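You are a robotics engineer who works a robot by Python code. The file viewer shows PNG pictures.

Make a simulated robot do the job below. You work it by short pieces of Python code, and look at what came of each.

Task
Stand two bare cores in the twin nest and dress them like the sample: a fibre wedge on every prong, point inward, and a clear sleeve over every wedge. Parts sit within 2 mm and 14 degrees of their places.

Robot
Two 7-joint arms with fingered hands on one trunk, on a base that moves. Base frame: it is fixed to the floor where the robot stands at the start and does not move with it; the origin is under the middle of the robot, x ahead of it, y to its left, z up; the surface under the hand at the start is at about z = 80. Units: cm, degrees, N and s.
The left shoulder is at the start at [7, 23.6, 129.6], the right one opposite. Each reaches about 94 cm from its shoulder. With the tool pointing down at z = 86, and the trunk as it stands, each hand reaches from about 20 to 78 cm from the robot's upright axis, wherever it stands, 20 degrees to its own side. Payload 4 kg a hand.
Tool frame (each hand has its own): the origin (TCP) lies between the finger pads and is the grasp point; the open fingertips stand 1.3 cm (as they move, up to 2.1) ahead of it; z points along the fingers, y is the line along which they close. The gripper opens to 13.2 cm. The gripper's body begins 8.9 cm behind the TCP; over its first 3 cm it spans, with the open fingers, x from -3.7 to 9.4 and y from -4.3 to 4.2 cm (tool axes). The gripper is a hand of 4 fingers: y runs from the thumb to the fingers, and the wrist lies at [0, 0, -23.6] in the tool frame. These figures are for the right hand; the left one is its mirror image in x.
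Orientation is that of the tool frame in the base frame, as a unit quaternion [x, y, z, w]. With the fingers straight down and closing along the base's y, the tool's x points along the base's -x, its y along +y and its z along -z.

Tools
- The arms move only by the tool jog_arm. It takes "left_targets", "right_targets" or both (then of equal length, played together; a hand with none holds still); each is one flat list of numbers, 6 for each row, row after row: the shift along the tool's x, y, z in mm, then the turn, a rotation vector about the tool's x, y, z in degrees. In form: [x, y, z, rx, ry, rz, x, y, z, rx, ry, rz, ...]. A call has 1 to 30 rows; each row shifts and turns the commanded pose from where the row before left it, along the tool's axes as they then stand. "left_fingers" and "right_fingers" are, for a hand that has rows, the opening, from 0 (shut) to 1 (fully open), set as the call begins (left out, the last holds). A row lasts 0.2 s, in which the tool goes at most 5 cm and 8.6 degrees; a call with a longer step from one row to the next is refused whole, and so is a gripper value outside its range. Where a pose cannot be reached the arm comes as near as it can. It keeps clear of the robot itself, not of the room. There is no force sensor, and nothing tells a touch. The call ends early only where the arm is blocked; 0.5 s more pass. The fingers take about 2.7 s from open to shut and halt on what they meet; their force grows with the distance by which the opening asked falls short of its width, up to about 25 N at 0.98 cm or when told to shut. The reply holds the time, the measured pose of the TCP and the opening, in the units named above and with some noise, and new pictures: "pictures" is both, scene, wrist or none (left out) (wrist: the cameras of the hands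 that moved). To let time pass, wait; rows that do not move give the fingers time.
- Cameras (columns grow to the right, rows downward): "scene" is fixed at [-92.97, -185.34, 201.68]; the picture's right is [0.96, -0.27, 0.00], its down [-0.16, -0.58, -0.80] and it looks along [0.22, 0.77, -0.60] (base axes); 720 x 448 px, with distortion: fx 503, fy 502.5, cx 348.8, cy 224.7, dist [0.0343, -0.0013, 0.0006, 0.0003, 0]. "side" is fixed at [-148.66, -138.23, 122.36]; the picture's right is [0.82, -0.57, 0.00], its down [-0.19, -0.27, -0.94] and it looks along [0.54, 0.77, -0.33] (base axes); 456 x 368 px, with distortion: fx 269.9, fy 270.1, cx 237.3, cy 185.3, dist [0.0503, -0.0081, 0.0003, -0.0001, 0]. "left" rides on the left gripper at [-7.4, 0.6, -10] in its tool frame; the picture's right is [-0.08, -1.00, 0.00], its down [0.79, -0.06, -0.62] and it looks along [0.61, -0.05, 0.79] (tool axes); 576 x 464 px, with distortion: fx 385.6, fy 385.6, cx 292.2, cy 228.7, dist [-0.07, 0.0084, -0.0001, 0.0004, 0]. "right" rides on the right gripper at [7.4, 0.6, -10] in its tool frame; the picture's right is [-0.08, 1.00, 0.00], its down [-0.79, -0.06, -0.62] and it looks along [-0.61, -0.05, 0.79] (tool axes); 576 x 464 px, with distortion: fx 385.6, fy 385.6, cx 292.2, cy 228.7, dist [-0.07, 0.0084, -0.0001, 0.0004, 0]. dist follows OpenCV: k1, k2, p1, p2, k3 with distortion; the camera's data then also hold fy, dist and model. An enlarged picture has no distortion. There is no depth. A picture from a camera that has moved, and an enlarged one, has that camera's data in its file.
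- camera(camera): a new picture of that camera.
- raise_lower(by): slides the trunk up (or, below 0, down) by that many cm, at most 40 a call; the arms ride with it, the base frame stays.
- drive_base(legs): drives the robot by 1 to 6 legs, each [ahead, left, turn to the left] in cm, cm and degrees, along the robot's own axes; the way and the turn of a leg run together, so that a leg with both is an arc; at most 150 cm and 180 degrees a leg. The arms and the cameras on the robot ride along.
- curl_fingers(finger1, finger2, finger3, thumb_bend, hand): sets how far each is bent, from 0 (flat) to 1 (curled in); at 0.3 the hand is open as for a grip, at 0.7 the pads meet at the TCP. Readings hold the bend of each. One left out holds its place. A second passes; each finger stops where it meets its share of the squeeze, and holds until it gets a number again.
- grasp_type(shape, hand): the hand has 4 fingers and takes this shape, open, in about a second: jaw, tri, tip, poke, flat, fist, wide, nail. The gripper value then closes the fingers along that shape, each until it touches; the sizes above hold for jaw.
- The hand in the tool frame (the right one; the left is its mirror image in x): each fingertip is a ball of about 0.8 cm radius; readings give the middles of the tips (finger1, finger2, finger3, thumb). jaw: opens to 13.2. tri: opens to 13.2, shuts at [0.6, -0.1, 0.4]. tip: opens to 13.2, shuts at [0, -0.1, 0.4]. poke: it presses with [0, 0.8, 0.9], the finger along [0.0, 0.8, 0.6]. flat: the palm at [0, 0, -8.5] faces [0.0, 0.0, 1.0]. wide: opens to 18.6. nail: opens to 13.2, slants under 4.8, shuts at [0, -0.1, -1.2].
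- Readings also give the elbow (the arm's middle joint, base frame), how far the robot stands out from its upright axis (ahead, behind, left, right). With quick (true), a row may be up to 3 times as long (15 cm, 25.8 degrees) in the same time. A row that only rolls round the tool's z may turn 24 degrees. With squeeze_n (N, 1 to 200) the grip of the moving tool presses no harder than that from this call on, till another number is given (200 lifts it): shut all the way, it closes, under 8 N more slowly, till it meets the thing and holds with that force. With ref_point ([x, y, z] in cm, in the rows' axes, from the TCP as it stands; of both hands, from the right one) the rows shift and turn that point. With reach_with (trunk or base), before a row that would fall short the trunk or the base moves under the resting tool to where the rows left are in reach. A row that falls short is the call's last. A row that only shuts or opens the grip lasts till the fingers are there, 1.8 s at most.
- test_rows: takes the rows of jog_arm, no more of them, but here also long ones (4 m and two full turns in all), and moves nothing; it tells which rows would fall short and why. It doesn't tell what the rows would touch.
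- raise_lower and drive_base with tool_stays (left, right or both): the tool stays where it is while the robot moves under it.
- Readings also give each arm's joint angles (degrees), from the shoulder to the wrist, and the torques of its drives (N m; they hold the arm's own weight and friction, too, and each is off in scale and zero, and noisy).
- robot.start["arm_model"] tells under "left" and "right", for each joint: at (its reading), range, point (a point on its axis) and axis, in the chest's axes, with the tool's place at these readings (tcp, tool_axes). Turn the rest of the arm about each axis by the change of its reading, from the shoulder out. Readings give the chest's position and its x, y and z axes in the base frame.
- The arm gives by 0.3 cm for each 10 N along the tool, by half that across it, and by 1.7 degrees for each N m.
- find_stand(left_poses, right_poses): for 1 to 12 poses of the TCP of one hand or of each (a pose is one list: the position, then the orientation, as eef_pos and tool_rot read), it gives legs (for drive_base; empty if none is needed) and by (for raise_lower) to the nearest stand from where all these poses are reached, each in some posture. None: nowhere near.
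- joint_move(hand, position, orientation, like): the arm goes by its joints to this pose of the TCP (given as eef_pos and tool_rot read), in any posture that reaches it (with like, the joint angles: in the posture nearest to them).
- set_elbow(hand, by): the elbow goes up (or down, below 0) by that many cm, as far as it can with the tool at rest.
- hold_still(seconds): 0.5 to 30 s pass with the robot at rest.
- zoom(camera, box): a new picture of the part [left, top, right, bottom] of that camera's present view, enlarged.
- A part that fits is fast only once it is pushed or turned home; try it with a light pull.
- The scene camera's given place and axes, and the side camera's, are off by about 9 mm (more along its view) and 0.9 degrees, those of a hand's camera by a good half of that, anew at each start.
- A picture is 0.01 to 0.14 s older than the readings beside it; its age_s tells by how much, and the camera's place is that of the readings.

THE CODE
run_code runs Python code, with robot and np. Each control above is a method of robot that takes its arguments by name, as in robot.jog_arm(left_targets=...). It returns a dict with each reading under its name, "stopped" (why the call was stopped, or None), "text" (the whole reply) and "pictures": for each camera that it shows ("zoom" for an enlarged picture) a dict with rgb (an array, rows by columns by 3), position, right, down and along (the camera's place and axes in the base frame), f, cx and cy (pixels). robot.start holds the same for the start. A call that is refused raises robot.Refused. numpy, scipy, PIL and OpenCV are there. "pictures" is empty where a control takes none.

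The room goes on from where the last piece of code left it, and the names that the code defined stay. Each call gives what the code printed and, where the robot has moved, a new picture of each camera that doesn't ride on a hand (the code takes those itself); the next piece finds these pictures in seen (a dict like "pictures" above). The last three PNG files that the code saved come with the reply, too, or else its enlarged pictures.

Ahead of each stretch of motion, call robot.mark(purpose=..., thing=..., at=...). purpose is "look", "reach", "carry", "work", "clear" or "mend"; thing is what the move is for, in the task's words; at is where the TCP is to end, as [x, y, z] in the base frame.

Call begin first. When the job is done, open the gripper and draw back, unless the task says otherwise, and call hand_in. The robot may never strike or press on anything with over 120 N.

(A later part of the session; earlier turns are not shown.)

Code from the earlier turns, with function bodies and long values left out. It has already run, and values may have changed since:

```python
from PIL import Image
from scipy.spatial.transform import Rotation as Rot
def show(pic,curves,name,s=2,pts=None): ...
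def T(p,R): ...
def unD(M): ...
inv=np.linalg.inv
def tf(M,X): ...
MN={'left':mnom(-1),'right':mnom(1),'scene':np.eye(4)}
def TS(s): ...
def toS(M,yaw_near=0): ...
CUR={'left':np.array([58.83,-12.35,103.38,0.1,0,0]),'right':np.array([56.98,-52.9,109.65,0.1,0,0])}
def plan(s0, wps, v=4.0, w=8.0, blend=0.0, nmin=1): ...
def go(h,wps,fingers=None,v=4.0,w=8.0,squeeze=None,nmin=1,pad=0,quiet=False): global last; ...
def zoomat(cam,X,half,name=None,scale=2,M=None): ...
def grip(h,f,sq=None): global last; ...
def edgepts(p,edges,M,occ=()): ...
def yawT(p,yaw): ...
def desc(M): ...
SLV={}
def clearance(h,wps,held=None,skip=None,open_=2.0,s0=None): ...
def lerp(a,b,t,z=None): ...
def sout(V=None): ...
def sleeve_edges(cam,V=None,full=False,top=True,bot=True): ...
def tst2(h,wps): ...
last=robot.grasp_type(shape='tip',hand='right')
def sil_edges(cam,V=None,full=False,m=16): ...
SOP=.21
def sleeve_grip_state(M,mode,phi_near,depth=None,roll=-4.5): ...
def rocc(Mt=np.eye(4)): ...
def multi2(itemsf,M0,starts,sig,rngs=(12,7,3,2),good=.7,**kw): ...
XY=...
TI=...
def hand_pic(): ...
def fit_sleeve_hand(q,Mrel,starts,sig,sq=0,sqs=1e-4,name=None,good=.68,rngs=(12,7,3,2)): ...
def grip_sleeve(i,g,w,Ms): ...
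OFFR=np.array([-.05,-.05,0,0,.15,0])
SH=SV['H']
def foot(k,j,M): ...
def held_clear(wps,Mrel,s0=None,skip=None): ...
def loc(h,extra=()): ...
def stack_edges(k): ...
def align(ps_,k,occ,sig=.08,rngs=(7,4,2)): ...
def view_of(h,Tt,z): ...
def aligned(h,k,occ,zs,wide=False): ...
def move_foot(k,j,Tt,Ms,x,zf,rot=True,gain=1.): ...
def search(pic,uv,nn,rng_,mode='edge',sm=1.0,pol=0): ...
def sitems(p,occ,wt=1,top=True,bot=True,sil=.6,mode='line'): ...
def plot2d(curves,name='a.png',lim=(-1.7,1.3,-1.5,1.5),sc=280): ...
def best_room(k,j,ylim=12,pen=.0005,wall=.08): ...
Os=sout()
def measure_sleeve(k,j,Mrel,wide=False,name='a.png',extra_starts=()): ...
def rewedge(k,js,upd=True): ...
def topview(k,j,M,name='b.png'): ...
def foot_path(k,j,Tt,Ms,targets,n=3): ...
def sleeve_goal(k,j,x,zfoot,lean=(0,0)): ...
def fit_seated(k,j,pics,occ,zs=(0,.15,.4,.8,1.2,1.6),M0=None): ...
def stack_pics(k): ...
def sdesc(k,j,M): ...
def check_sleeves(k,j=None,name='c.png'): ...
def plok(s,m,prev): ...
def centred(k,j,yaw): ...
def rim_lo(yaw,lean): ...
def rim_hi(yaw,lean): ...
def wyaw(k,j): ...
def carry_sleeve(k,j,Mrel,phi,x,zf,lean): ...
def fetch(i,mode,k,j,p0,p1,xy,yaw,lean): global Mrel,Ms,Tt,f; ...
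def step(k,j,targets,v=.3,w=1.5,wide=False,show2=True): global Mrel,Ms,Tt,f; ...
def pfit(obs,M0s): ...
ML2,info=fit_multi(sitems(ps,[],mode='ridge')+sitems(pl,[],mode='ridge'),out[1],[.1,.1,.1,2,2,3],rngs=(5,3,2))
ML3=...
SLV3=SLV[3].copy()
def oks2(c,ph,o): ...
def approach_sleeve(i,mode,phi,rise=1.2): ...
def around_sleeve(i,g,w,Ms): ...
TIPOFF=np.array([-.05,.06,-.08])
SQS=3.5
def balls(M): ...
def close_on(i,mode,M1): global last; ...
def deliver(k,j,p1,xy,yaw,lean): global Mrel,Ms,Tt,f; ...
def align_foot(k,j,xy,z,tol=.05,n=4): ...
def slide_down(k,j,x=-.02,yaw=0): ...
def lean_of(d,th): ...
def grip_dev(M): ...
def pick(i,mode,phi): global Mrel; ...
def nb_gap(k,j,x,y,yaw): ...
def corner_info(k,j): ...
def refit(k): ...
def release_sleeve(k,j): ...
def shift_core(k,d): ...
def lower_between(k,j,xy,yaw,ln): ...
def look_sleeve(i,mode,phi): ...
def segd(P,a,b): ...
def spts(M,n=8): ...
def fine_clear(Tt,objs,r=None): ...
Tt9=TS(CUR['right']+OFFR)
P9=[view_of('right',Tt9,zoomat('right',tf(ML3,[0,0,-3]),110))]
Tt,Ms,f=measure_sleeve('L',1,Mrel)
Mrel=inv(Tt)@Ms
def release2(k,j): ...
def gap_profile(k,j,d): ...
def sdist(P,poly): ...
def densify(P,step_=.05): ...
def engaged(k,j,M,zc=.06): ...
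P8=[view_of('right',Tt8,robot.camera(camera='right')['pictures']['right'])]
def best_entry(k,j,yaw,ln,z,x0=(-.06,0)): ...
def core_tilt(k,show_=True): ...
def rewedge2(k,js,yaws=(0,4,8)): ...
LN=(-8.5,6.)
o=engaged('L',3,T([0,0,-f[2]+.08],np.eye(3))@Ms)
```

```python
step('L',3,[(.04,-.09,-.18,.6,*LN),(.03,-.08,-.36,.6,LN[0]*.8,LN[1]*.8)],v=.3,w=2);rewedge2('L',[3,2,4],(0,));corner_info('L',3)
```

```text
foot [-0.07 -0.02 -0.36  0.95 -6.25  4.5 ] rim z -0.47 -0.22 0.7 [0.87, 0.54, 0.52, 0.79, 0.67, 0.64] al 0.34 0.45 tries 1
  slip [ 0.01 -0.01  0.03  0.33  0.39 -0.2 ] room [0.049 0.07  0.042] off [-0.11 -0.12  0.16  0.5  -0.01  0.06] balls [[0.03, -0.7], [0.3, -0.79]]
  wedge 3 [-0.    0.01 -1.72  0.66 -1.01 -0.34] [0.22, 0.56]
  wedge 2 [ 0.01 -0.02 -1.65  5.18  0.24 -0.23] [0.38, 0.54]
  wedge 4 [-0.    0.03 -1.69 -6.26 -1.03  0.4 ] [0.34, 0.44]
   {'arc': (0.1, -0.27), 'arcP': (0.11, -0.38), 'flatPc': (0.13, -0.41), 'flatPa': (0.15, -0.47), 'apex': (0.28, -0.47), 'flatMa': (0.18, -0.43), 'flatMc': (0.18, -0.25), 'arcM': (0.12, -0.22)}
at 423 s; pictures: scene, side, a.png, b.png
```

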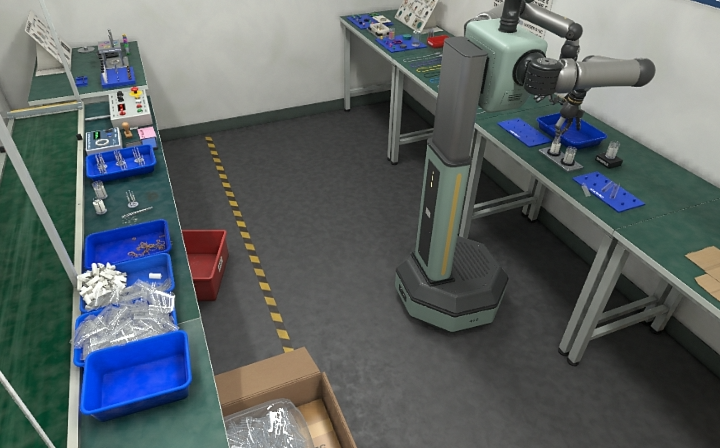

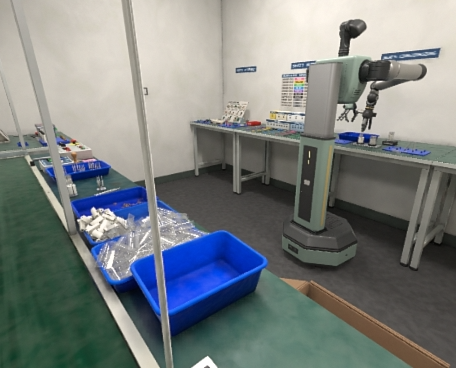

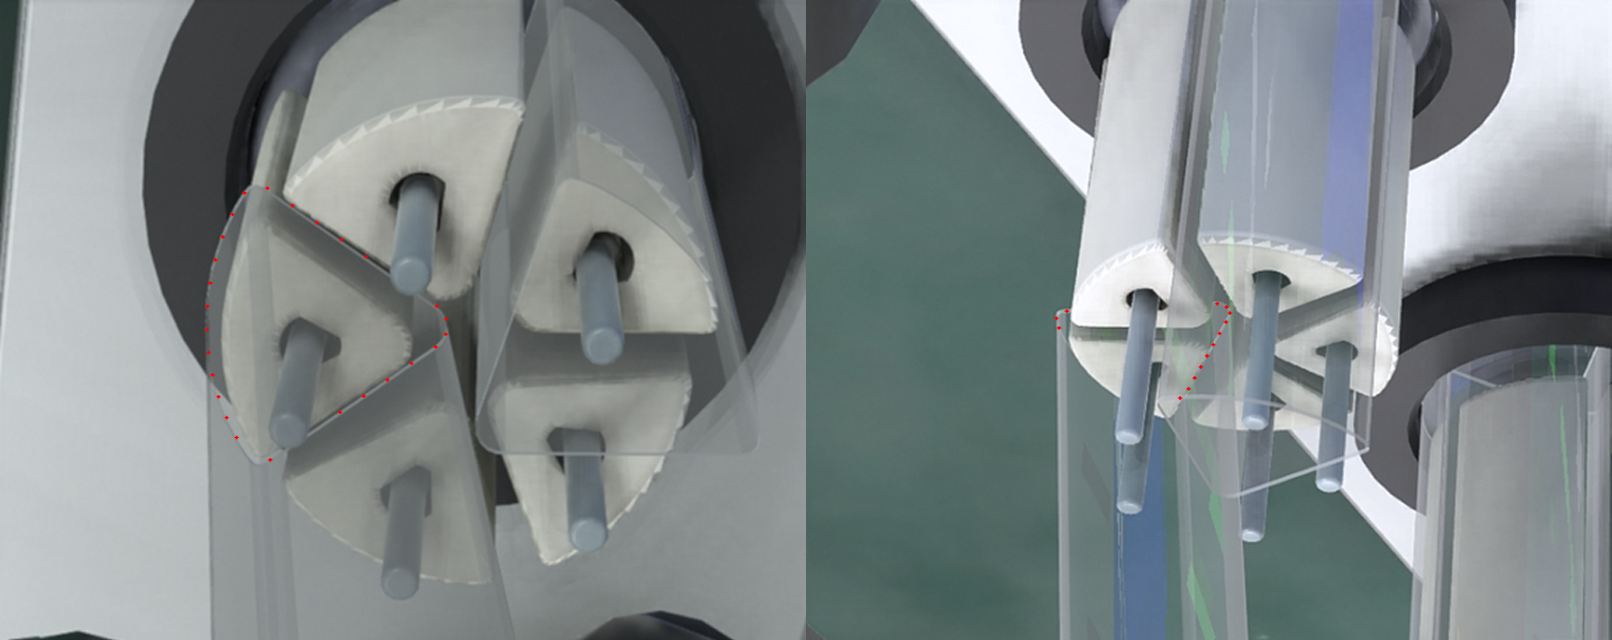

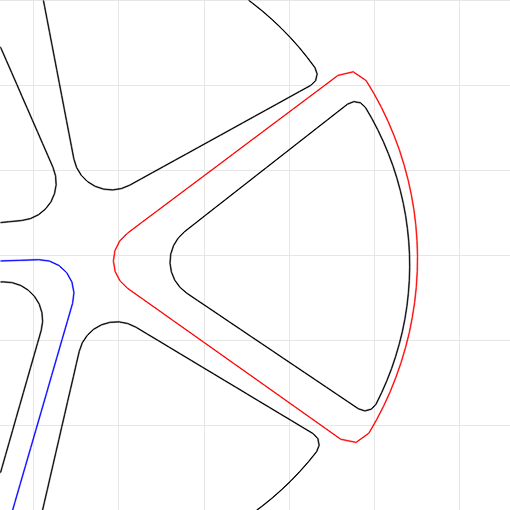

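```python
Mk=Mrel.copy();slide_down('L',3,-.03,1)
z,q=hand_pic();M3,info=fit_sleeve_hand(q,Mk,XY[:3]+TI,(.2,.2,.05,3,3,8),name='b.png',good=.6);print(balls(M3).round(2),info['inl'])
if balls(M3)[:,2].min()>-1.05: release2('L',3)
```

```text
foot [-0.01 -0.05 -2.53  0.99 -0.65  0.35] rim z -2.54 -2.52 0.71 [0.85, 0.32, 0.39, 0.84, 0.67, 0.64] al 0.37 0.46 tries 1
  slip [-0.    0.   -0.01 -0.58 -0.41  0.06] room [0.069 0.084 0.122] off [-0.06 -0.1   0.14  0.44  0.24 -0.15] balls [[0.04, -0.68], [0.3, -0.78]]
[[-1.62  0.08 -0.7 ]
 [ 1.5   0.32 -0.81]] 0.47
right width 2.86 tips [-0.02, 2.22, 0.52] [-0.01, -2.31, 0.41] None t 427.4
R172 fit 0.38 126 tool-cmd [-0.13 -0.1   0.08  0.01  0.04 -0.03]
  core seen by right [-0.08  0.01  0.  ] 0.39
L173 fit 0.72 225 tool-cmd [-0.16  0.22 -0.05  0.13 -0.09  0.04]
  core seen by left [-0.12 -0.06 -0.06] 0.63
  core [-0.   -0.    0.   -0.45] [0.44, 0.65]
('L', 0) [-0.03 -0.04 -1.69  4.2  -0.08  0.31] [0.7, 0.63] 84
('L', 1) [ 0.07 -0.   -1.69  1.92  0.24 -0.12] [0.63, 0.84] 124
('L', 2) [ 0.01 -0.02 -1.69  4.39  0.28  0.06] [0.57, 0.63] 113
('L', 3) [ 0.   -0.05 -1.69  0.5   0.17 -0.28] [0.61, 0.53] 86
('L', 4) [-0.    0.02 -1.67 -7.34 -0.15  0.38] [0.61, 0.58] 50
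SLEEVE ('L', 3) top [-0.06 -0.02 -0.06] foot [-0.03 -0.05] yaw 1.0 0.6 [0.68, 0.42, 0.15, 0.9, 0.17, 0.35]
   other ('L', 1) top [ 0.01  0.01 -0.06] foot [0.05 0.02] yaw 1.8 0.5
at 427 s; pictures: scene, side, a.png, b.png, c.png
```

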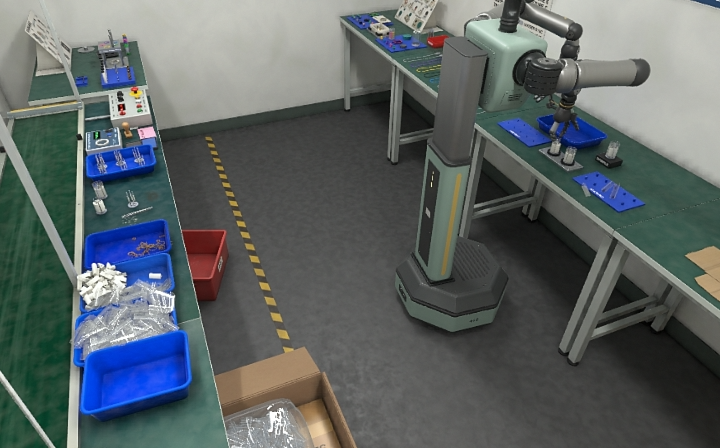

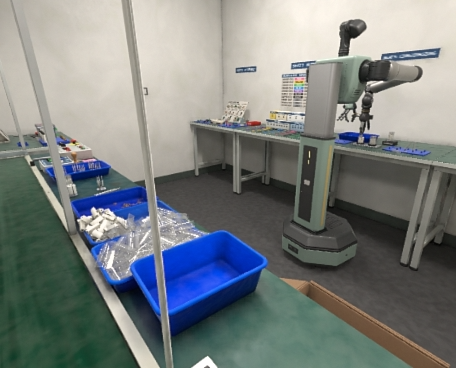

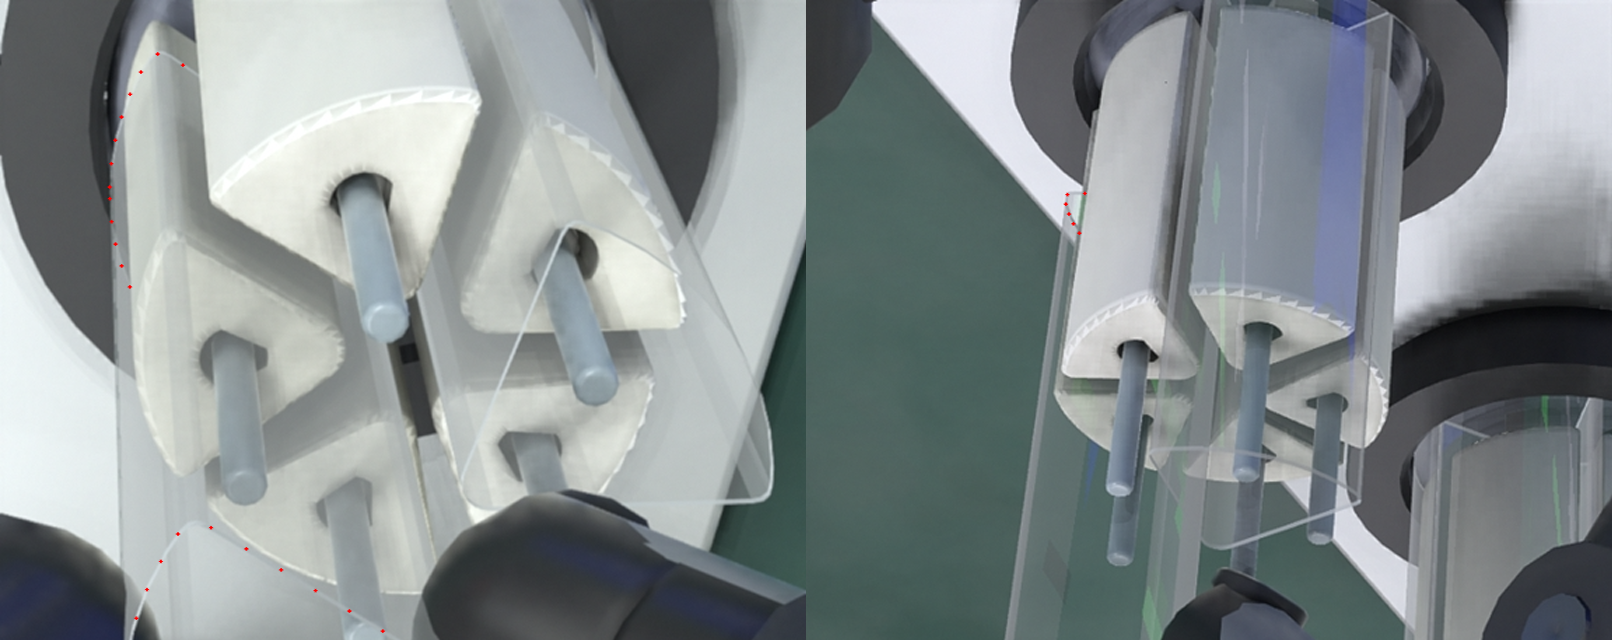

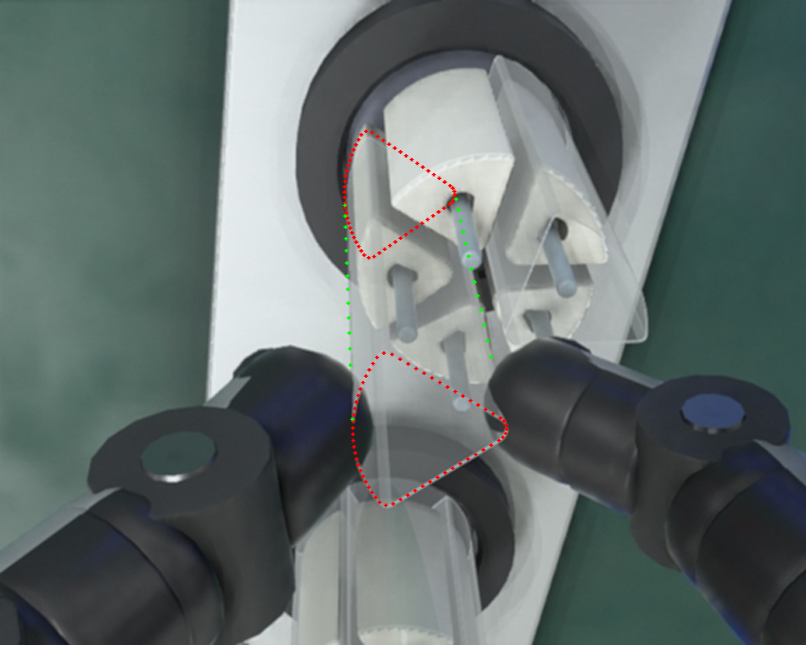

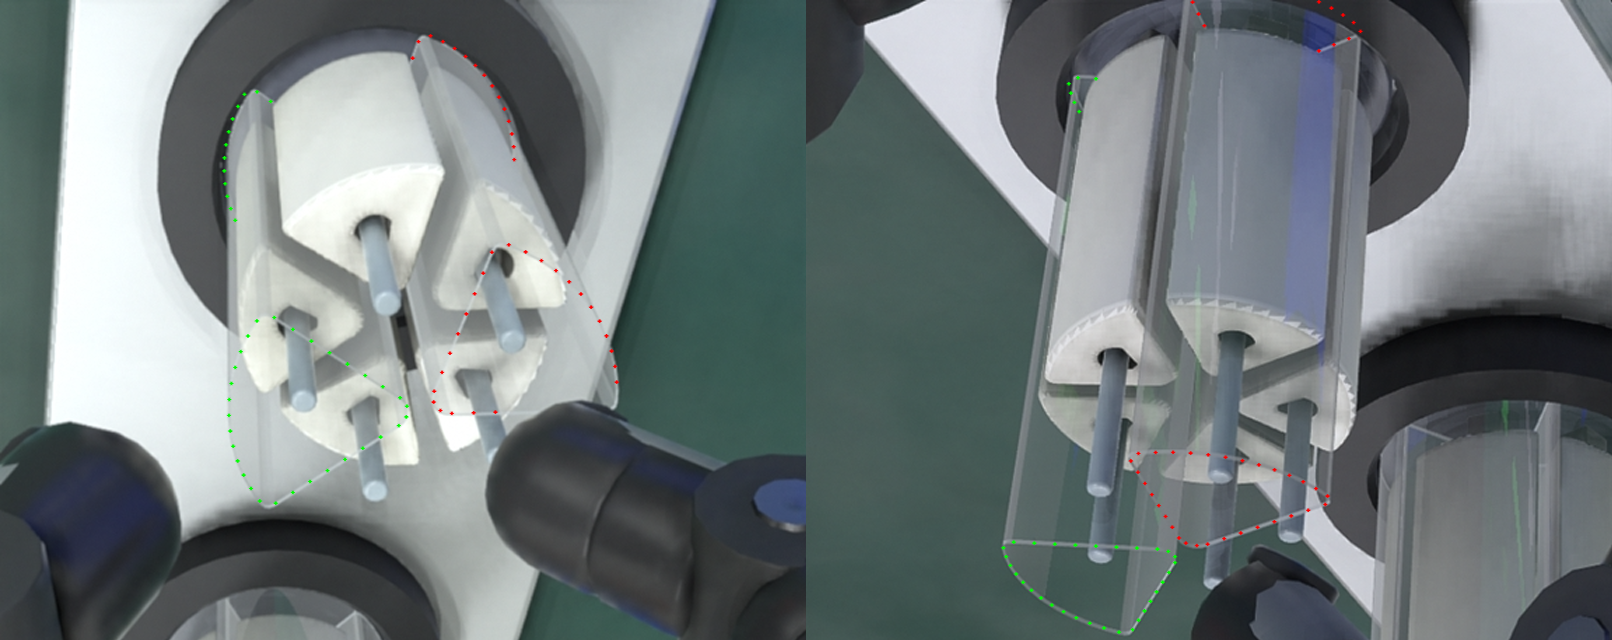

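```python
print(ML3.round(3));print(desc(SLV3).round(2),desc(SLV[4]).round(2));print(ML2.round(3));print(Os[[0,11,15,27,31]].round(2),len(Os))
```

```text
[[ -0.228   0.973  -0.041  56.06 ]
 [ -0.854  -0.22   -0.471 -52.692]
 [ -0.467  -0.073   0.881  87.237]
 [  0.      0.      0.      1.   ]]
[  56.32  -49.78   87.58 -107.95    0.     -0.  ] [ 56.82 -54.71  87.58  86.34   0.     0.  ]
[[  0.613   0.716   0.334  50.915]
 [ -0.294  -0.186   0.938 -44.11 ]
 [  0.734  -0.673   0.097  81.646]
 [  0.      0.      0.      1.   ]]
[[ 0.83  0.  ]
 [ 0.58  0.96]
 [ 0.28  1.01]
 [-0.8   0.23]
 [-0.97  0.  ]] 62
at 427 s; pictures: none, as the robot has not moved
```

```python
pa=P9[0];pb=P8[0]
M3n,info=multi2(sitems(pa,rocc(Tt9),mode='ridge'),ML3,XY,[.2,.2,.1,3,3,4],rngs=(14,8,4,2),good=.7);print(unD(inv(ML3)@M3n).round(2),info)
P_=tf(M3n,np.c_[Os,np.full(len(Os),-SH)]);print('foot z',P_[:,2].min().round(2),P_[:,2].max().round(2),'foot c',tf(M3n,[0,0,-SH]).round(2),'top',M3n[:3,3].round(2),'axis',M3n[:3,2].round(3))
Image.fromarray(np.hstack([show(pa,[edgepts(pa,sleeve_edges,M3n,[])[::2]],None,1.4)[:640],show(pb,[edgepts(pb,sleeve_edges,M3n,[])[::3],edgepts(pb,sleeve_edges,SLV[4],[])[::3]],None,1.4)[:640]])).save('a.png')
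```

```text
[ 0.17 -0.   -0.08  0.02  0.05  0.2 ] {'inl': 0.7, 'per': [(0.71, 14), (0.79, 62), (0.5, 28)], 'sq': 0.0}
foot z 80.93 81.79 foot c [ 56.29 -49.72  81.33] top [ 56.02 -52.8   87.09] axis [-0.041 -0.472  0.881]
at 427 s; pictures: a.png
```

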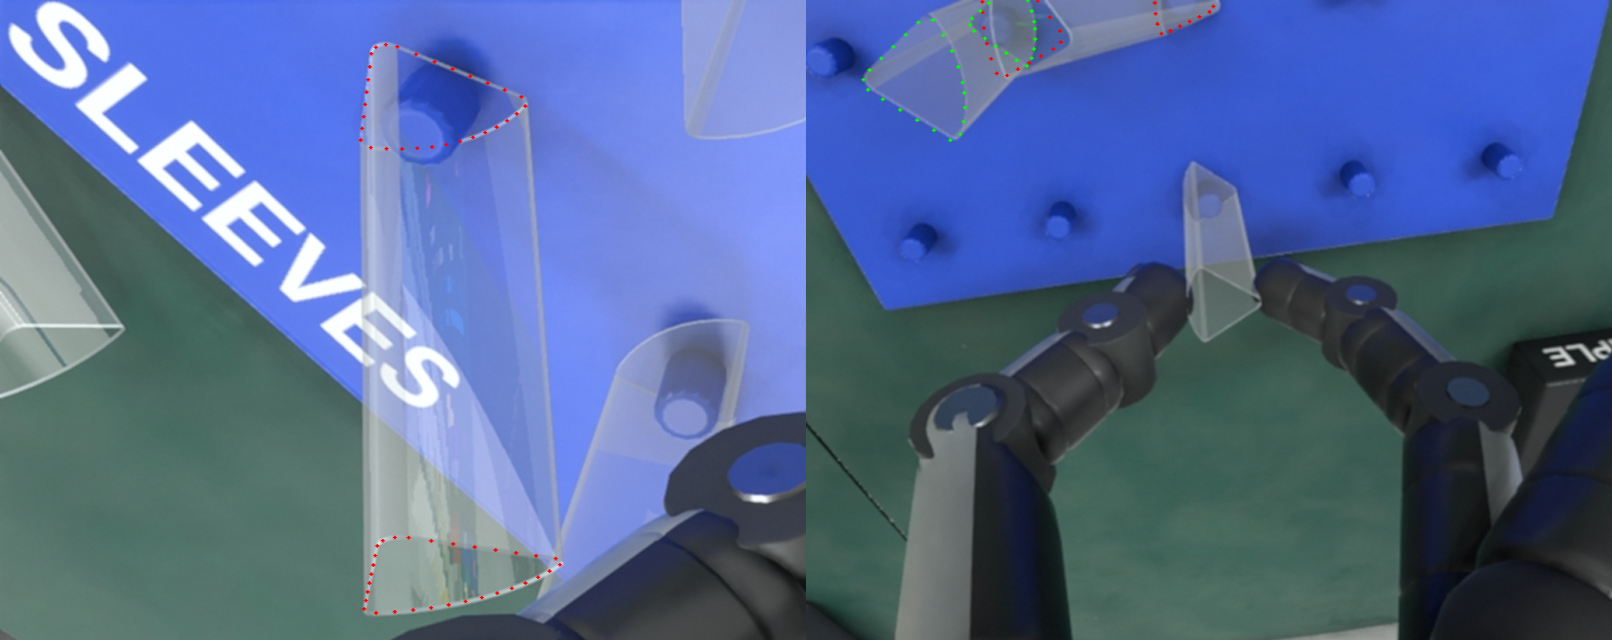

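```python
ML3a=T((ML3[:3,3]+M3n[:3,3])/2,M3n[:3,:3])
def oblique(mode,th,na,depth=.6,pitch=0):
    C1=np.array([-1.15,0])+2.7*np.array([np.cos(np.radians(th)),np.sin(np.radians(th))]);C2=np.array([-.77,0])+.92*np.array([np.cos(np.radians(na)),np.sin(np.radians(na))])
    u=C1-C2;a=np.degrees(np.arctan2(u[1],u[0]));mid=(C1+C2)/2
    G0=TS(sleeve_grip_state(np.eye(4),mode,180*mode,depth));m0=np.array([(sout()[:,0].max()+sout()[:,0].min())/2,0,-depth])
    return T([*mid,-depth],Rot.from_euler('z',a,degrees=True)*Rot.from_euler('x',pitch,degrees=True))@T(-m0,np.eye(3))@G0
objs={4:SLV[4],3:ML3a,2:ML2}
for pitch in(-15,0,15):
    G=oblique(1,-23,148,pitch=pitch);Tg=ML3a@G;s=toS(Tg,-50)
    print(pitch,s.round(1),[fine_clear(Tg@T([0,0,-d],np.eye(3)),objs)[4] for d in(0,1,2,3)],tst2('right',[s+[0,0,8,0,0,0],s])[:60],tf(Tg,MN['right'][:3,3]).round(1))
print(tf(inv(np.eye(4))@oblique(1,-23,148),np.array([[0,1.55,.55],[0,-1.7,.38]])+TIPOFF).round(2))
```

```text
-15 [ 55.8 -52.5  87.  -39.9 -27.5  31.4] [(0.62, 2), (0.43, 2), (0.52, 2), (0.82, 2)] every row is in reach [ 51.8 -55.4  98.4]
0 [ 55.8 -52.4  87.  -42.4 -27.   17.1] [(0.58, 2), (0.58, 2), (0.76, 2), (1.15, 2)] every row is in reach [ 49.6 -52.9  97.9]
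15 [ 55.7 -52.4  87.  -44.8 -26.8   2.7] [(0.54, 2), (0.74, 2), (1.04, 2), (1.51, 2)] every row is in reach [ 47.9 -50.4  96.5]
[[-1.55  0.49 -0.6 ]
 [ 1.32 -1.05 -0.69]]
at 427 s; pictures: scene, side
```

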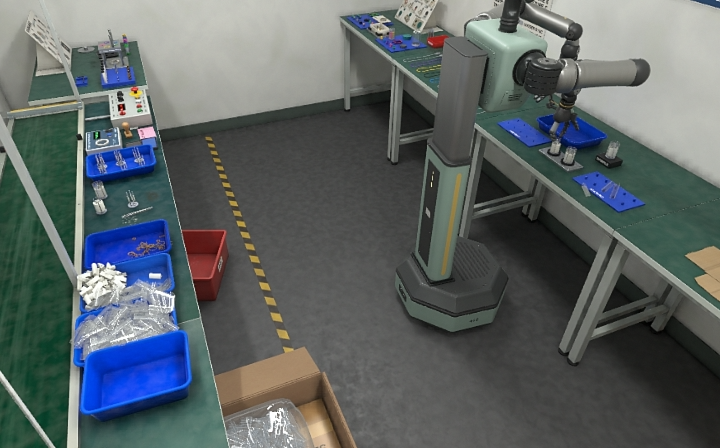

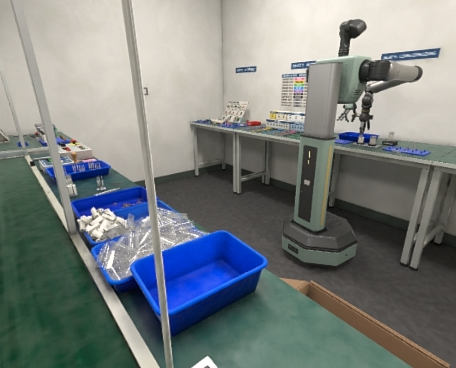

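```python
G3=oblique(1,-23,148);Tg=ML3a@G3;g=toS(Tg,-45);hv=toS(Tg@T([0,0,-2.4],np.eye(3)),-45)-OFFR
a=CUR['right'].copy();a[2]+=1.2;b=lerp(a,hv,.15,a[2]+1.2);c=lerp(a,hv,.9,93);c[3:]=hv[3:];wps=[a,b,c,hv]
cl=clearance('right',wps[1:3],s0=a,open_=2.3);t=tst2('right',wps);print(cl,t)
fc=min(min(v[0] for v in fine_clear(TS(s),objs).values()) for s in plan(c,[hv],.5));print(fc)
assert cl[0]>.3 and fc>.3 and t.startswith('every')
robot.mark(purpose='mend',thing='clear sleeve',at=[float(x) for x in g[:3]])
go('right',wps,v=[1.0,3,4,1.6],pad=1,fingers=SOP)
Tt=TS(CUR['right']+OFFR);p=view_of('right',Tt,zoomat('right',tf(ML3a,[0,0,-2.6]),76))
M3h,info=multi2(sitems(p,rocc(Tt),mode='ridge'),ML3a,XY,[.3,.3,.1,1.5,1.5,3],rngs=(16,9,4,2),good=.62);print('sleeve 3',unD(inv(ML3a)@M3h).round(2),info)
p4=view_of('right',Tt,zoomat('right',tf(SLV[4],[0,0,-2.6]),90))
M4h,info=multi2(sitems(p4,rocc(Tt),mode='ridge'),SLV[4],XY,[.3,.3,.1,.1,.1,3],rngs=(16,9,4,2),good=.62);print('sleeve 4',unD(inv(SLV[4])@M4h).round(2),info)
Image.fromarray(np.hstack([show(p,[edgepts(p,sleeve_edges,M3h,rocc(Tt))[::2]],None,1.4)[:640],show(p4,[edgepts(p4,sleeve_edges,M4h,rocc(Tt))[::2]],None,1.4)[:640]])).save('a.png')
```

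```text
(1.41, 'coreL', 0, [53.5, -18.4, 91.3, -71.0]) every row is in reach
0.78
right cmd [ 55.59 -53.64  89.05 -42.38 -27.16  17.09] read-cmd [-0.05 -0.02  0.15  0.04 -0.01 -0.09] w 2.86 j [86.0, 78.5, -114.6, 103.9, -43.8, 19.0, 68.1] t 431.4
sleeve 3 [-0.04  0.11 -0.04 -0.04 -0.12 -0.35] {'inl': 0.83, 'per': [(0.85, 62), (0.74, 62), (0.94, 32)], 'sq': -0.0}
sleeve 4 [-0.08 -0.12 -0.09  0.03  0.03 -0.07] {'inl': 0.84, 'per': [(0.9, 62), (0.0, 0), (0.67, 21)], 'sq': 0.0}
at 431 s; pictures: scene, side, a.png
```

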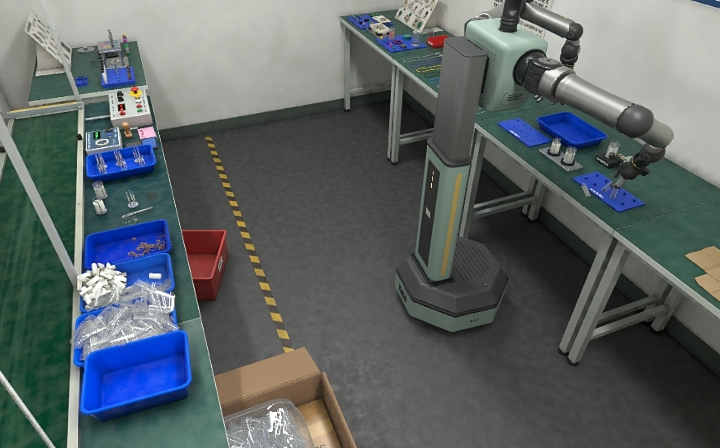

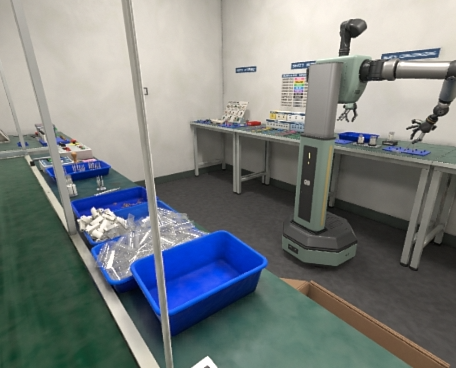

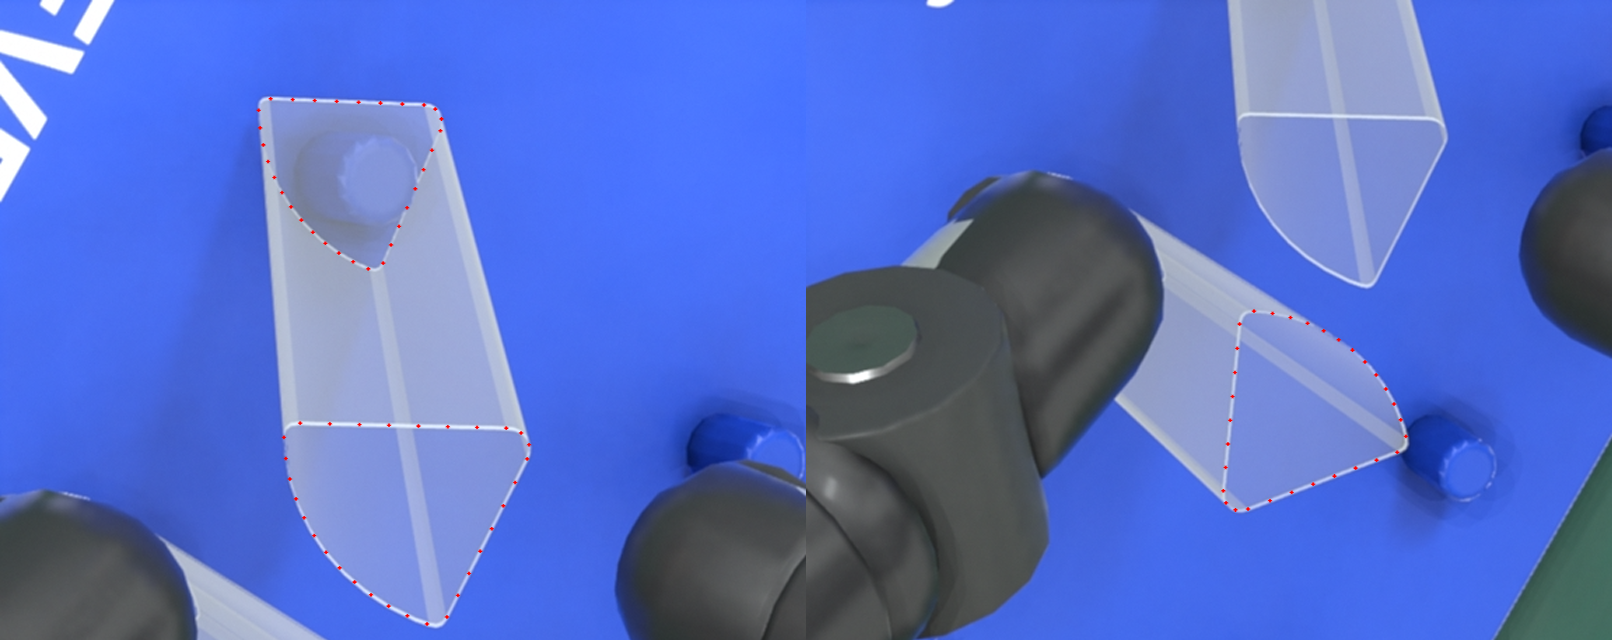

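```python
PH3=view_of('right',Tt,robot.camera(camera='right')['pictures']['right']);Image.fromarray(PH3['rgb']).save('c.png')
G3=oblique(1,-21,151);Tg=M3h@G3;print(fine_clear(Tg,{4:M4h,3:M3h}))
w=toS(TS(CUR['right'])@inv(Tt)@Tg,CUR['right'][3])
go('right',[w],v=.8,pad=1)
z,q=hand_pic();M1,info=fit_sleeve_hand(q,inv(G3),XY,(.2,.2,.08,.5,.5,1),name='b.png',good=.6)
def pinch_line(M1):
    b=tf(inv(M1),np.array([[0,1.55,.53],[0,-1.7,.38]])+TIPOFF);ia=np.argmin(b[:,0]);A,B=b[ia],b[1-ia];u=(A-B)[:2];u/=np.linalg.norm(u);n=np.array([u[1],-u[0]])
    off=(A[:2]-[-.77,0])@n;o2=(B[:2]-[-1.15,0])@n;la=np.degrees(np.arctan2(u[1],u[0]))%360
    print('  line %.1f  offset at point %.2f (dev %.1f) at arc centre %.2f (dev %.1f) depth'%(la,off,np.degrees(np.arcsin(off/.92)),o2,np.degrees(np.arcsin(o2/2.7))),b[:,2].round(2),'mid',b[:,:2].mean(0).round(2));return off,b
print(unD(G3@M1).round(2),info);pinch_line(M1);pinch_line(inv(G3))
```

```text
{4: (0.52, 2), 3: (0.43, 2)}
right cmd [ 55.95 -52.37  86.99 -40.19 -27.67  16.2 ] read-cmd [-0.09 -0.09  0.08 -0.11 -0.01  0.39] w 2.86 j [83.8, 74.9, -116.8, 101.7, -39.4, 18.5, 67.0] t 432.7
[ 0.06 -0.01 -0.04  0.3  -0.11  0.03] {'inl': 0.82, 'per': [(0.92, 62), (0.74, 62), (0.78, 32)], 'sq': 0.0}
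  line 154.3  offset at point 0.03 (dev 2.0) at arc centre 0.20 (dev 4.2) depth [-0.54 -0.64] mid [-0.17 -0.25]
  line 154.4  offset at point 0.05 (dev 3.4) at arc centre 0.22 (dev 4.6) depth [-0.58 -0.69] mid [-0.11 -0.26]
at 433 s; pictures: scene, side, c.png, b.png
```

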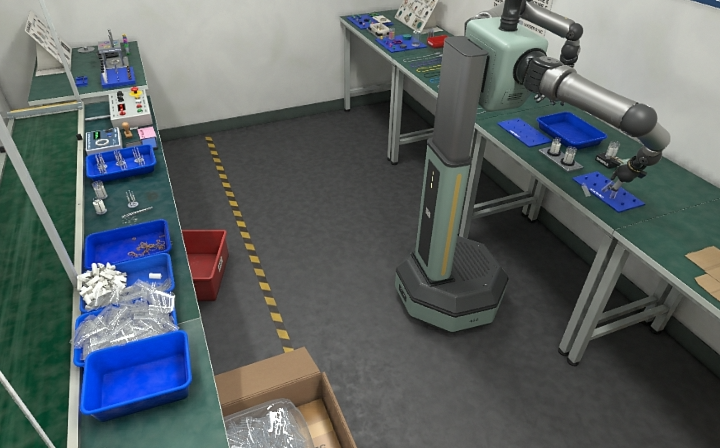

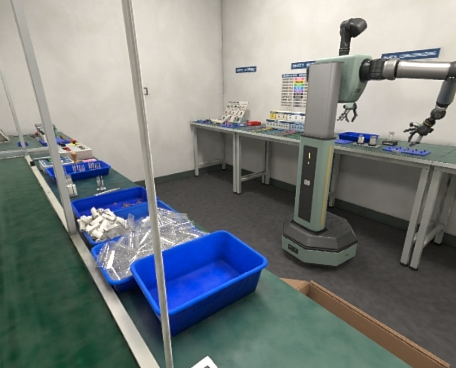

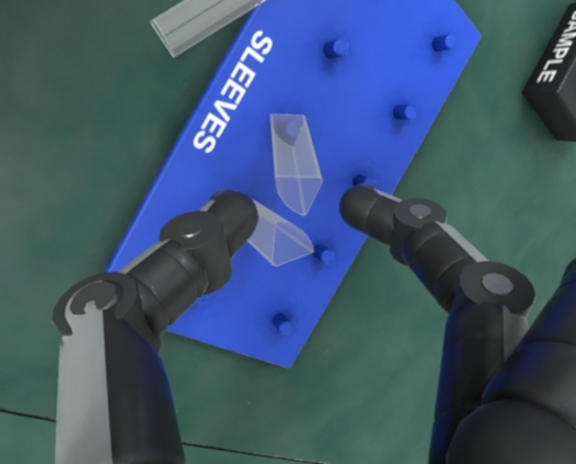

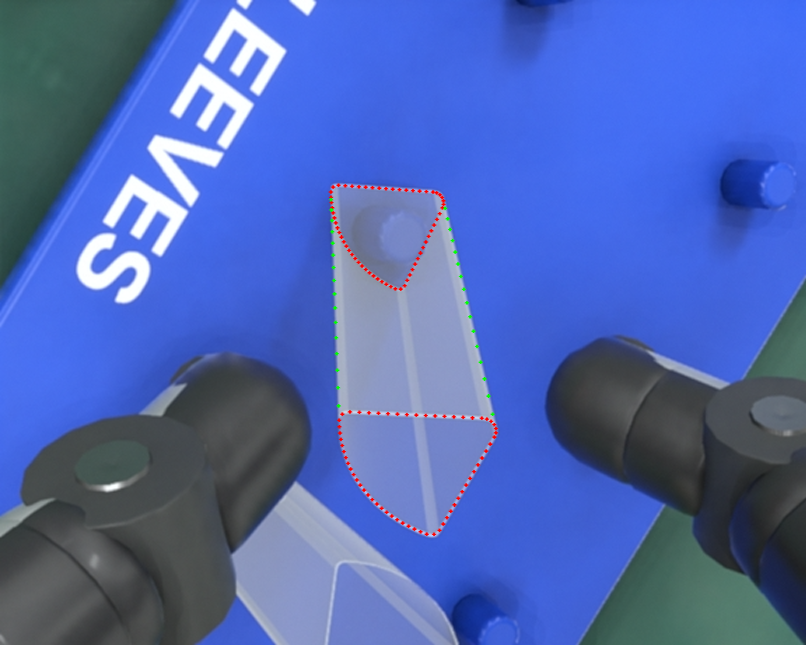

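```python
grip('right',0,SQS);z,q=hand_pic()
M2,info=fit_sleeve_hand(q,M1,XY[:3]+TI,(.2,.2,.05,3,3,8),name='b.png',good=.6)
print('in hand',unD(inv(M1)@M2).round(2),info['inl'],'balls',balls(M2).round(2).tolist());pinch_line(M2)
```

```text
right width 1.21 tips [0.01, 1.34, 0.48] [-0.03, -1.56, 0.33] None t 434.2
in hand [-0.17 -0.15  0.01  1.17 -1.13  0.91] 0.88 balls [[-1.28, 0.52, -0.5], [1.31, -0.78, -0.6]]
  line 153.3  offset at point 0.23 (dev 14.7) at arc centre 0.40 (dev 8.6) depth [-0.53 -0.66] mid [-0.02 -0.12]
at 434 s; pictures: scene, side, b.png
```

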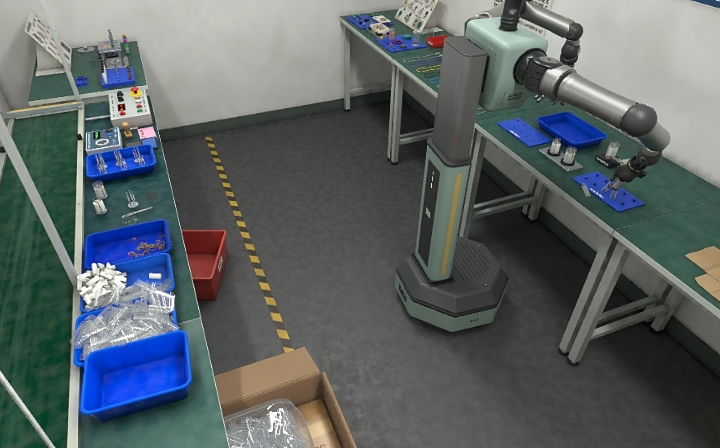

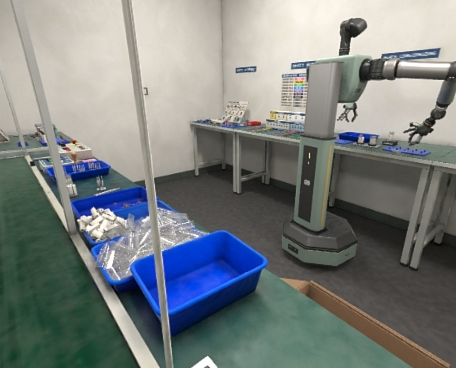

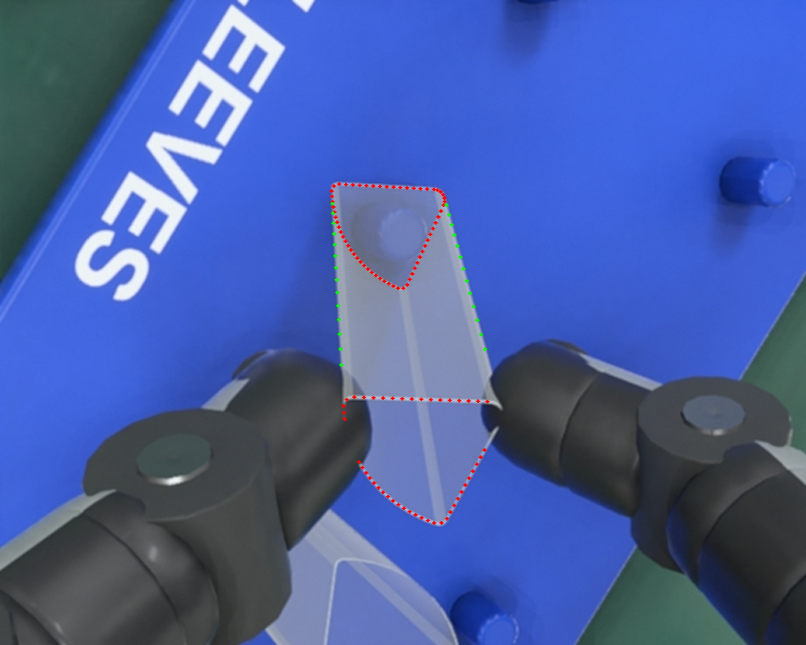

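```python
from scipy.spatial.transform import Slerp
Tt=TS(CUR['right']+OFFR);Tt=M3h@inv(M1);Ms=Tt@M2
ft=tf(Ms,[0,0,-SH]);zlow=tf(Ms,np.c_[Os,np.full(len(Os),-SH)])[:,2].min();za=Ms[:3,2];ax=np.cross(za,[0,0,1]);ang=np.arcsin(np.linalg.norm(ax));ax/=np.linalg.norm(ax);print(ft.round(2),zlow.round(2),np.degrees(ang))
ws=[]
for a_ in(.25,.5,.75,1.):
    R_=Rot.from_rotvec(ax*ang*a_)*Rot.from_matrix(Ms[:3,:3]);fo=ft[:2]*(1-a_)+a_*np.array([56.3,-49.76]);Mx=T([*fo,0],R_)@T([0,0,SH],np.eye(3));Mx[2,3]+=zlow+.06*a_-tf(Mx,np.c_[Os,np.full(len(Os),-SH)])[:,2].min()
    ws.append(toS(TS(CUR['right'])@inv(Tt)@Mx@inv(M2),CUR['right'][3]));print(ws[-1].round(2),fine_clear(Mx@inv(M2),{4:M4h}))
print(tst2('right',ws))
go('right',ws,v=.8,w=5,pad=1)
z,q=hand_pic();M3,info=fit_sleeve_hand(q,M2,XY[:3]+TI,(.2,.2,.05,3,3,8),name='b.png',good=.6)
print('in hand',unD(inv(M2)@M3).round(2),info['inl'],'balls',balls(M3).round(2).tolist());pinch_line(M3)
```

```text
[ 56.41 -49.62  81.4 ] 81.03 26.86152707522079
[ 56.   -51.73  87.21 -40.14 -22.04  12.53] {4: (0.59, 2)}
[ 56.06 -51.07  87.34 -40.09 -16.42   8.86] {4: (0.71, 3)}
[ 56.13 -50.38  87.38 -40.05 -10.78   5.21] {4: (1.06, 3)}
[ 56.19 -49.68  87.34 -40.    -5.14   1.56] {4: (1.61, 3)}
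every row is in reach
right cmd [ 56.19 -49.68  87.34 -40.    -5.14   1.56] read-cmd [ 0.08 -0.12  0.09 -0.03  0.03 -0.19] w 1.11 j [89.1, 60.0, -115.3, 111.1, -60.4, -8.2, 88.4] t 436.2
in hand [-0.14 -0.07 -0.03  0.33 -0.31  5.34] 0.79 balls [[-1.09, 0.69, -0.46], [1.37, -0.85, -0.57]]
  line 148.0  offset at point 0.42 (dev 26.9) at arc centre 0.62 (dev 13.2) depth [-0.49 -0.63] mid [ 0.11 -0.06]
at 436 s; pictures: scene, side, b.png
```

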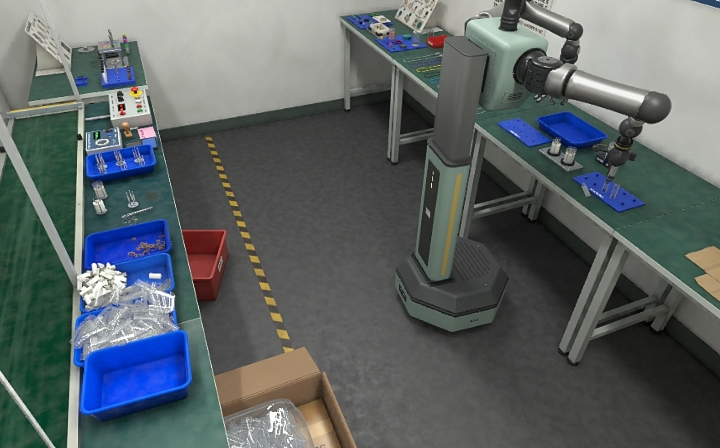

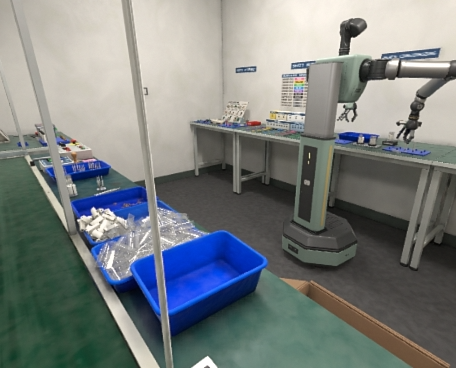

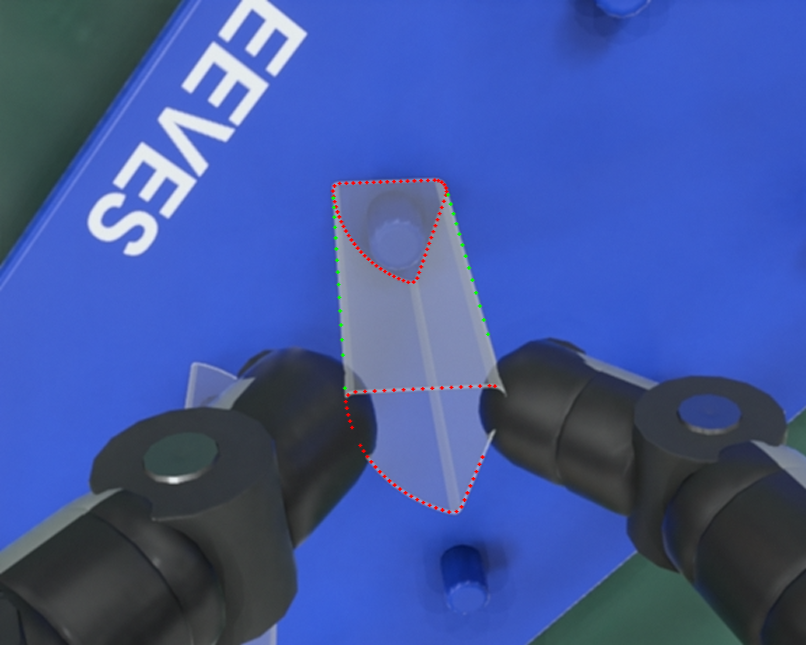

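```python
z,q=hand_pic();r_=robot.camera(camera='right');print(r_['text'][:200])
grip('right',SOP)
M4,info=fit_sleeve_hand(q,M3,XY[:3]+TI,(.2,.2,.05,3,3,8),good=.6);print('creep',unD(inv(M3)@M4).round(2),info['inl']);pinch_line(M4)
z,q=hand_pic();M5,info=fit_sleeve_hand(q,M4,XY+TI,(.3,.3,.1,3,3,8),name='b.png',good=.6);print('released',unD(inv(M4)@M5).round(2),info['inl'])
Tt=TS(CUR['right']+OFFR);print(desc(Tt@M5).round(2))
```

```text
taken
right width 2.51 tips [0.02, 2.13, 0.58] [0.01, -2.31, 0.37] None t 437.9
creep [ 0.    0.   -0.   -0.    0.01 -0.03] 0.76
  line 148.0  offset at point 0.41 (dev 26.7) at arc centre 0.62 (dev 13.2) depth [-0.49 -0.63] mid [ 0.11 -0.06]
released [-0.03 -0.03 -0.07 -0.82  0.53  0.22] 0.79
[ 56.23 -49.6   87.45 -97.83   0.23  -0.11]
at 438 s; pictures: scene, side, b.png
```

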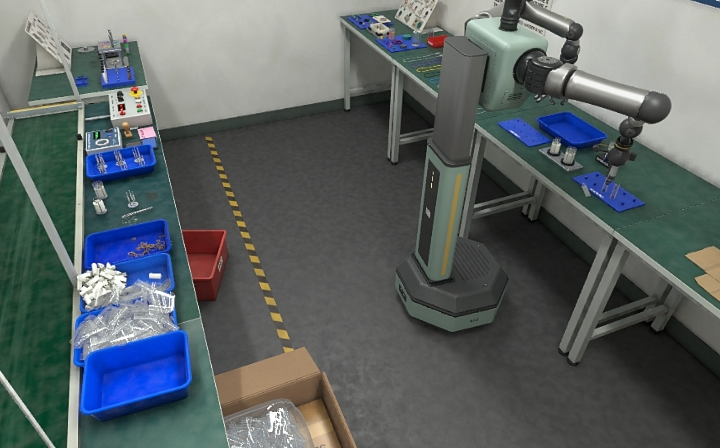

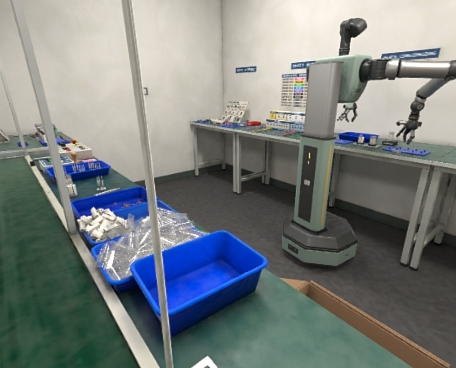

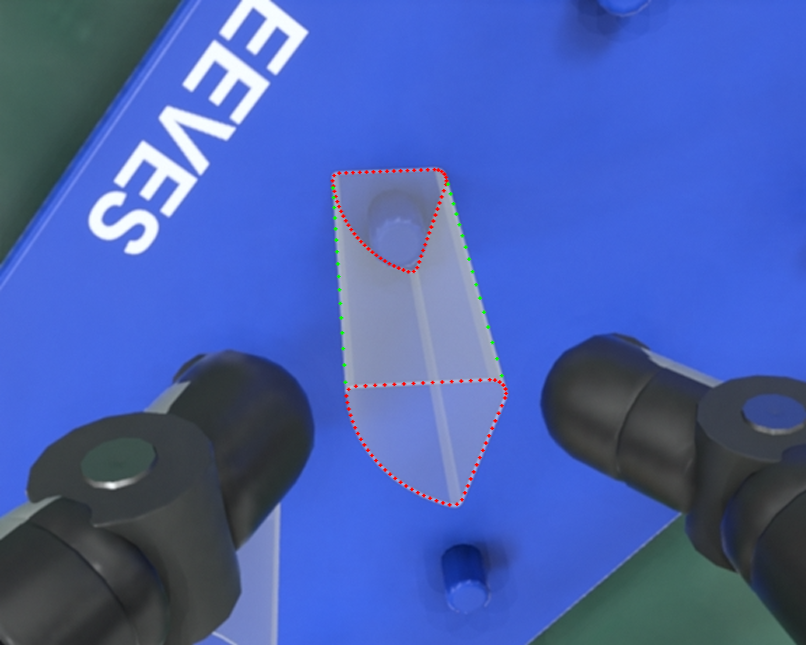

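```python
def backproj(q,uv,x):
    d=np.array(q['right'])*(uv[0]/1.4-q['cx'])/q['f']+np.array(q['down'])*(uv[1]/1.4-q['cy'])/q['f']+np.array(q['along']);o=np.array(q['position']);return o+d*(x-o[0])/d[0]
for x in(.8,.95):
    c_=backproj(q,(118,462),x);print('thumb hinge',c_.round(2),'r',[round(np.linalg.norm(backproj(q,e,x)-c_),2) for e in((25,478),(212,440),(130,414))])
    c_=backproj(q,(785,412),x);print('finger hinge',c_.round(2),'r',[round(np.linalg.norm(backproj(q,e,x)-c_),2) for e in((698,400),(770,377))])
print(last['right_fingertips'])
M3u=yawT(np.r_[(Tt@M5)[:2,3],87.57],desc(Tt@M5)[3]);SLV[3]=M3u.copy();SLV[4]=yawT(np.r_[M4h[:2,3],87.57],desc(M4h)[3])
```

```text
thumb hinge [ 0.8  -3.19 -1.47] r [0.97, 1.01, 0.9]
finger hinge [ 0.8   3.87 -1.24] r [0.9, 0.67]
thumb hinge [ 0.95 -3.11 -1.67] r [0.95, 0.99, 0.88]
finger hinge [ 0.95  3.8  -1.45] r [0.88, 0.65]
[[2.31, 10.02, -1.04], [0.02, 2.13, 0.58], [-2.34, 10.22, -1.22], [0.01, -2.31, 0.37]]
at 438 s; pictures: none, as the robot has not moved
```

```python
G1=TS(sleeve_grip_state(np.eye(4),1,180));Mup=yawT((Tt@M5)[:3,3],desc(Tt@M5)[3])
w=toS(TS(CUR['right'])@inv(Tt)@Mup@G1,CUR['right'][3]);print(w.round(2),tst2('right',[w]))
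robot.mark(purpose='reach',thing='clear sleeve',at=[float(x) for x in w[:3]])
go('right',[w],v=.5,w=8,pad=1)
z,q=hand_pic();M1,info=fit_sleeve_hand(q,inv(G1),XY,(.2,.2,.08,.3,.3,1.5),name='b.png',good=.6);print(unD(G1@M1).round(2),info['inl']);assert info['inl']>.5
Mrel,info=close_on(3,1,M1);print('dev',grip_dev(Mrel))
```

```text
[ 56.24 -49.48  87.21  -7.83  -4.63  -0.08] every row is in reach
right cmd [ 56.24 -49.48  87.21  -7.83  -4.63  -0.08] read-cmd [ 0.02  0.02  0.04  0.25  0.02 -0.07] w 2.51 j [90.2, 58.3, -116.6, 110.2, -60.8, -6.7, 57.2] t 439.5
[ 0.06  0.05 -0.03 -0.16  0.04  0.35] 0.83
  pinch line: lateral [-0.04 -0.06] depth 0.55 radial -0.13
right width 1.49 tips [-0.02, 1.46, 0.52] [0.09, -1.68, 0.3] None t 440.8
in hand [-0.1   0.05  0.12 -0.18  0.07  0.97] 0.76 balls [[-1.57, -0.06, -0.65], [1.57, -0.13, -0.67]]
then    [ 0.   -0.01 -0.01  0.16  0.4  -0.  ] 0.79 balls [[-1.57, -0.05, -0.65], [1.55, -0.12, -0.76]] 1.48
dev (-5.0, -1.3)
at 441 s; pictures: scene, side, b.png
```

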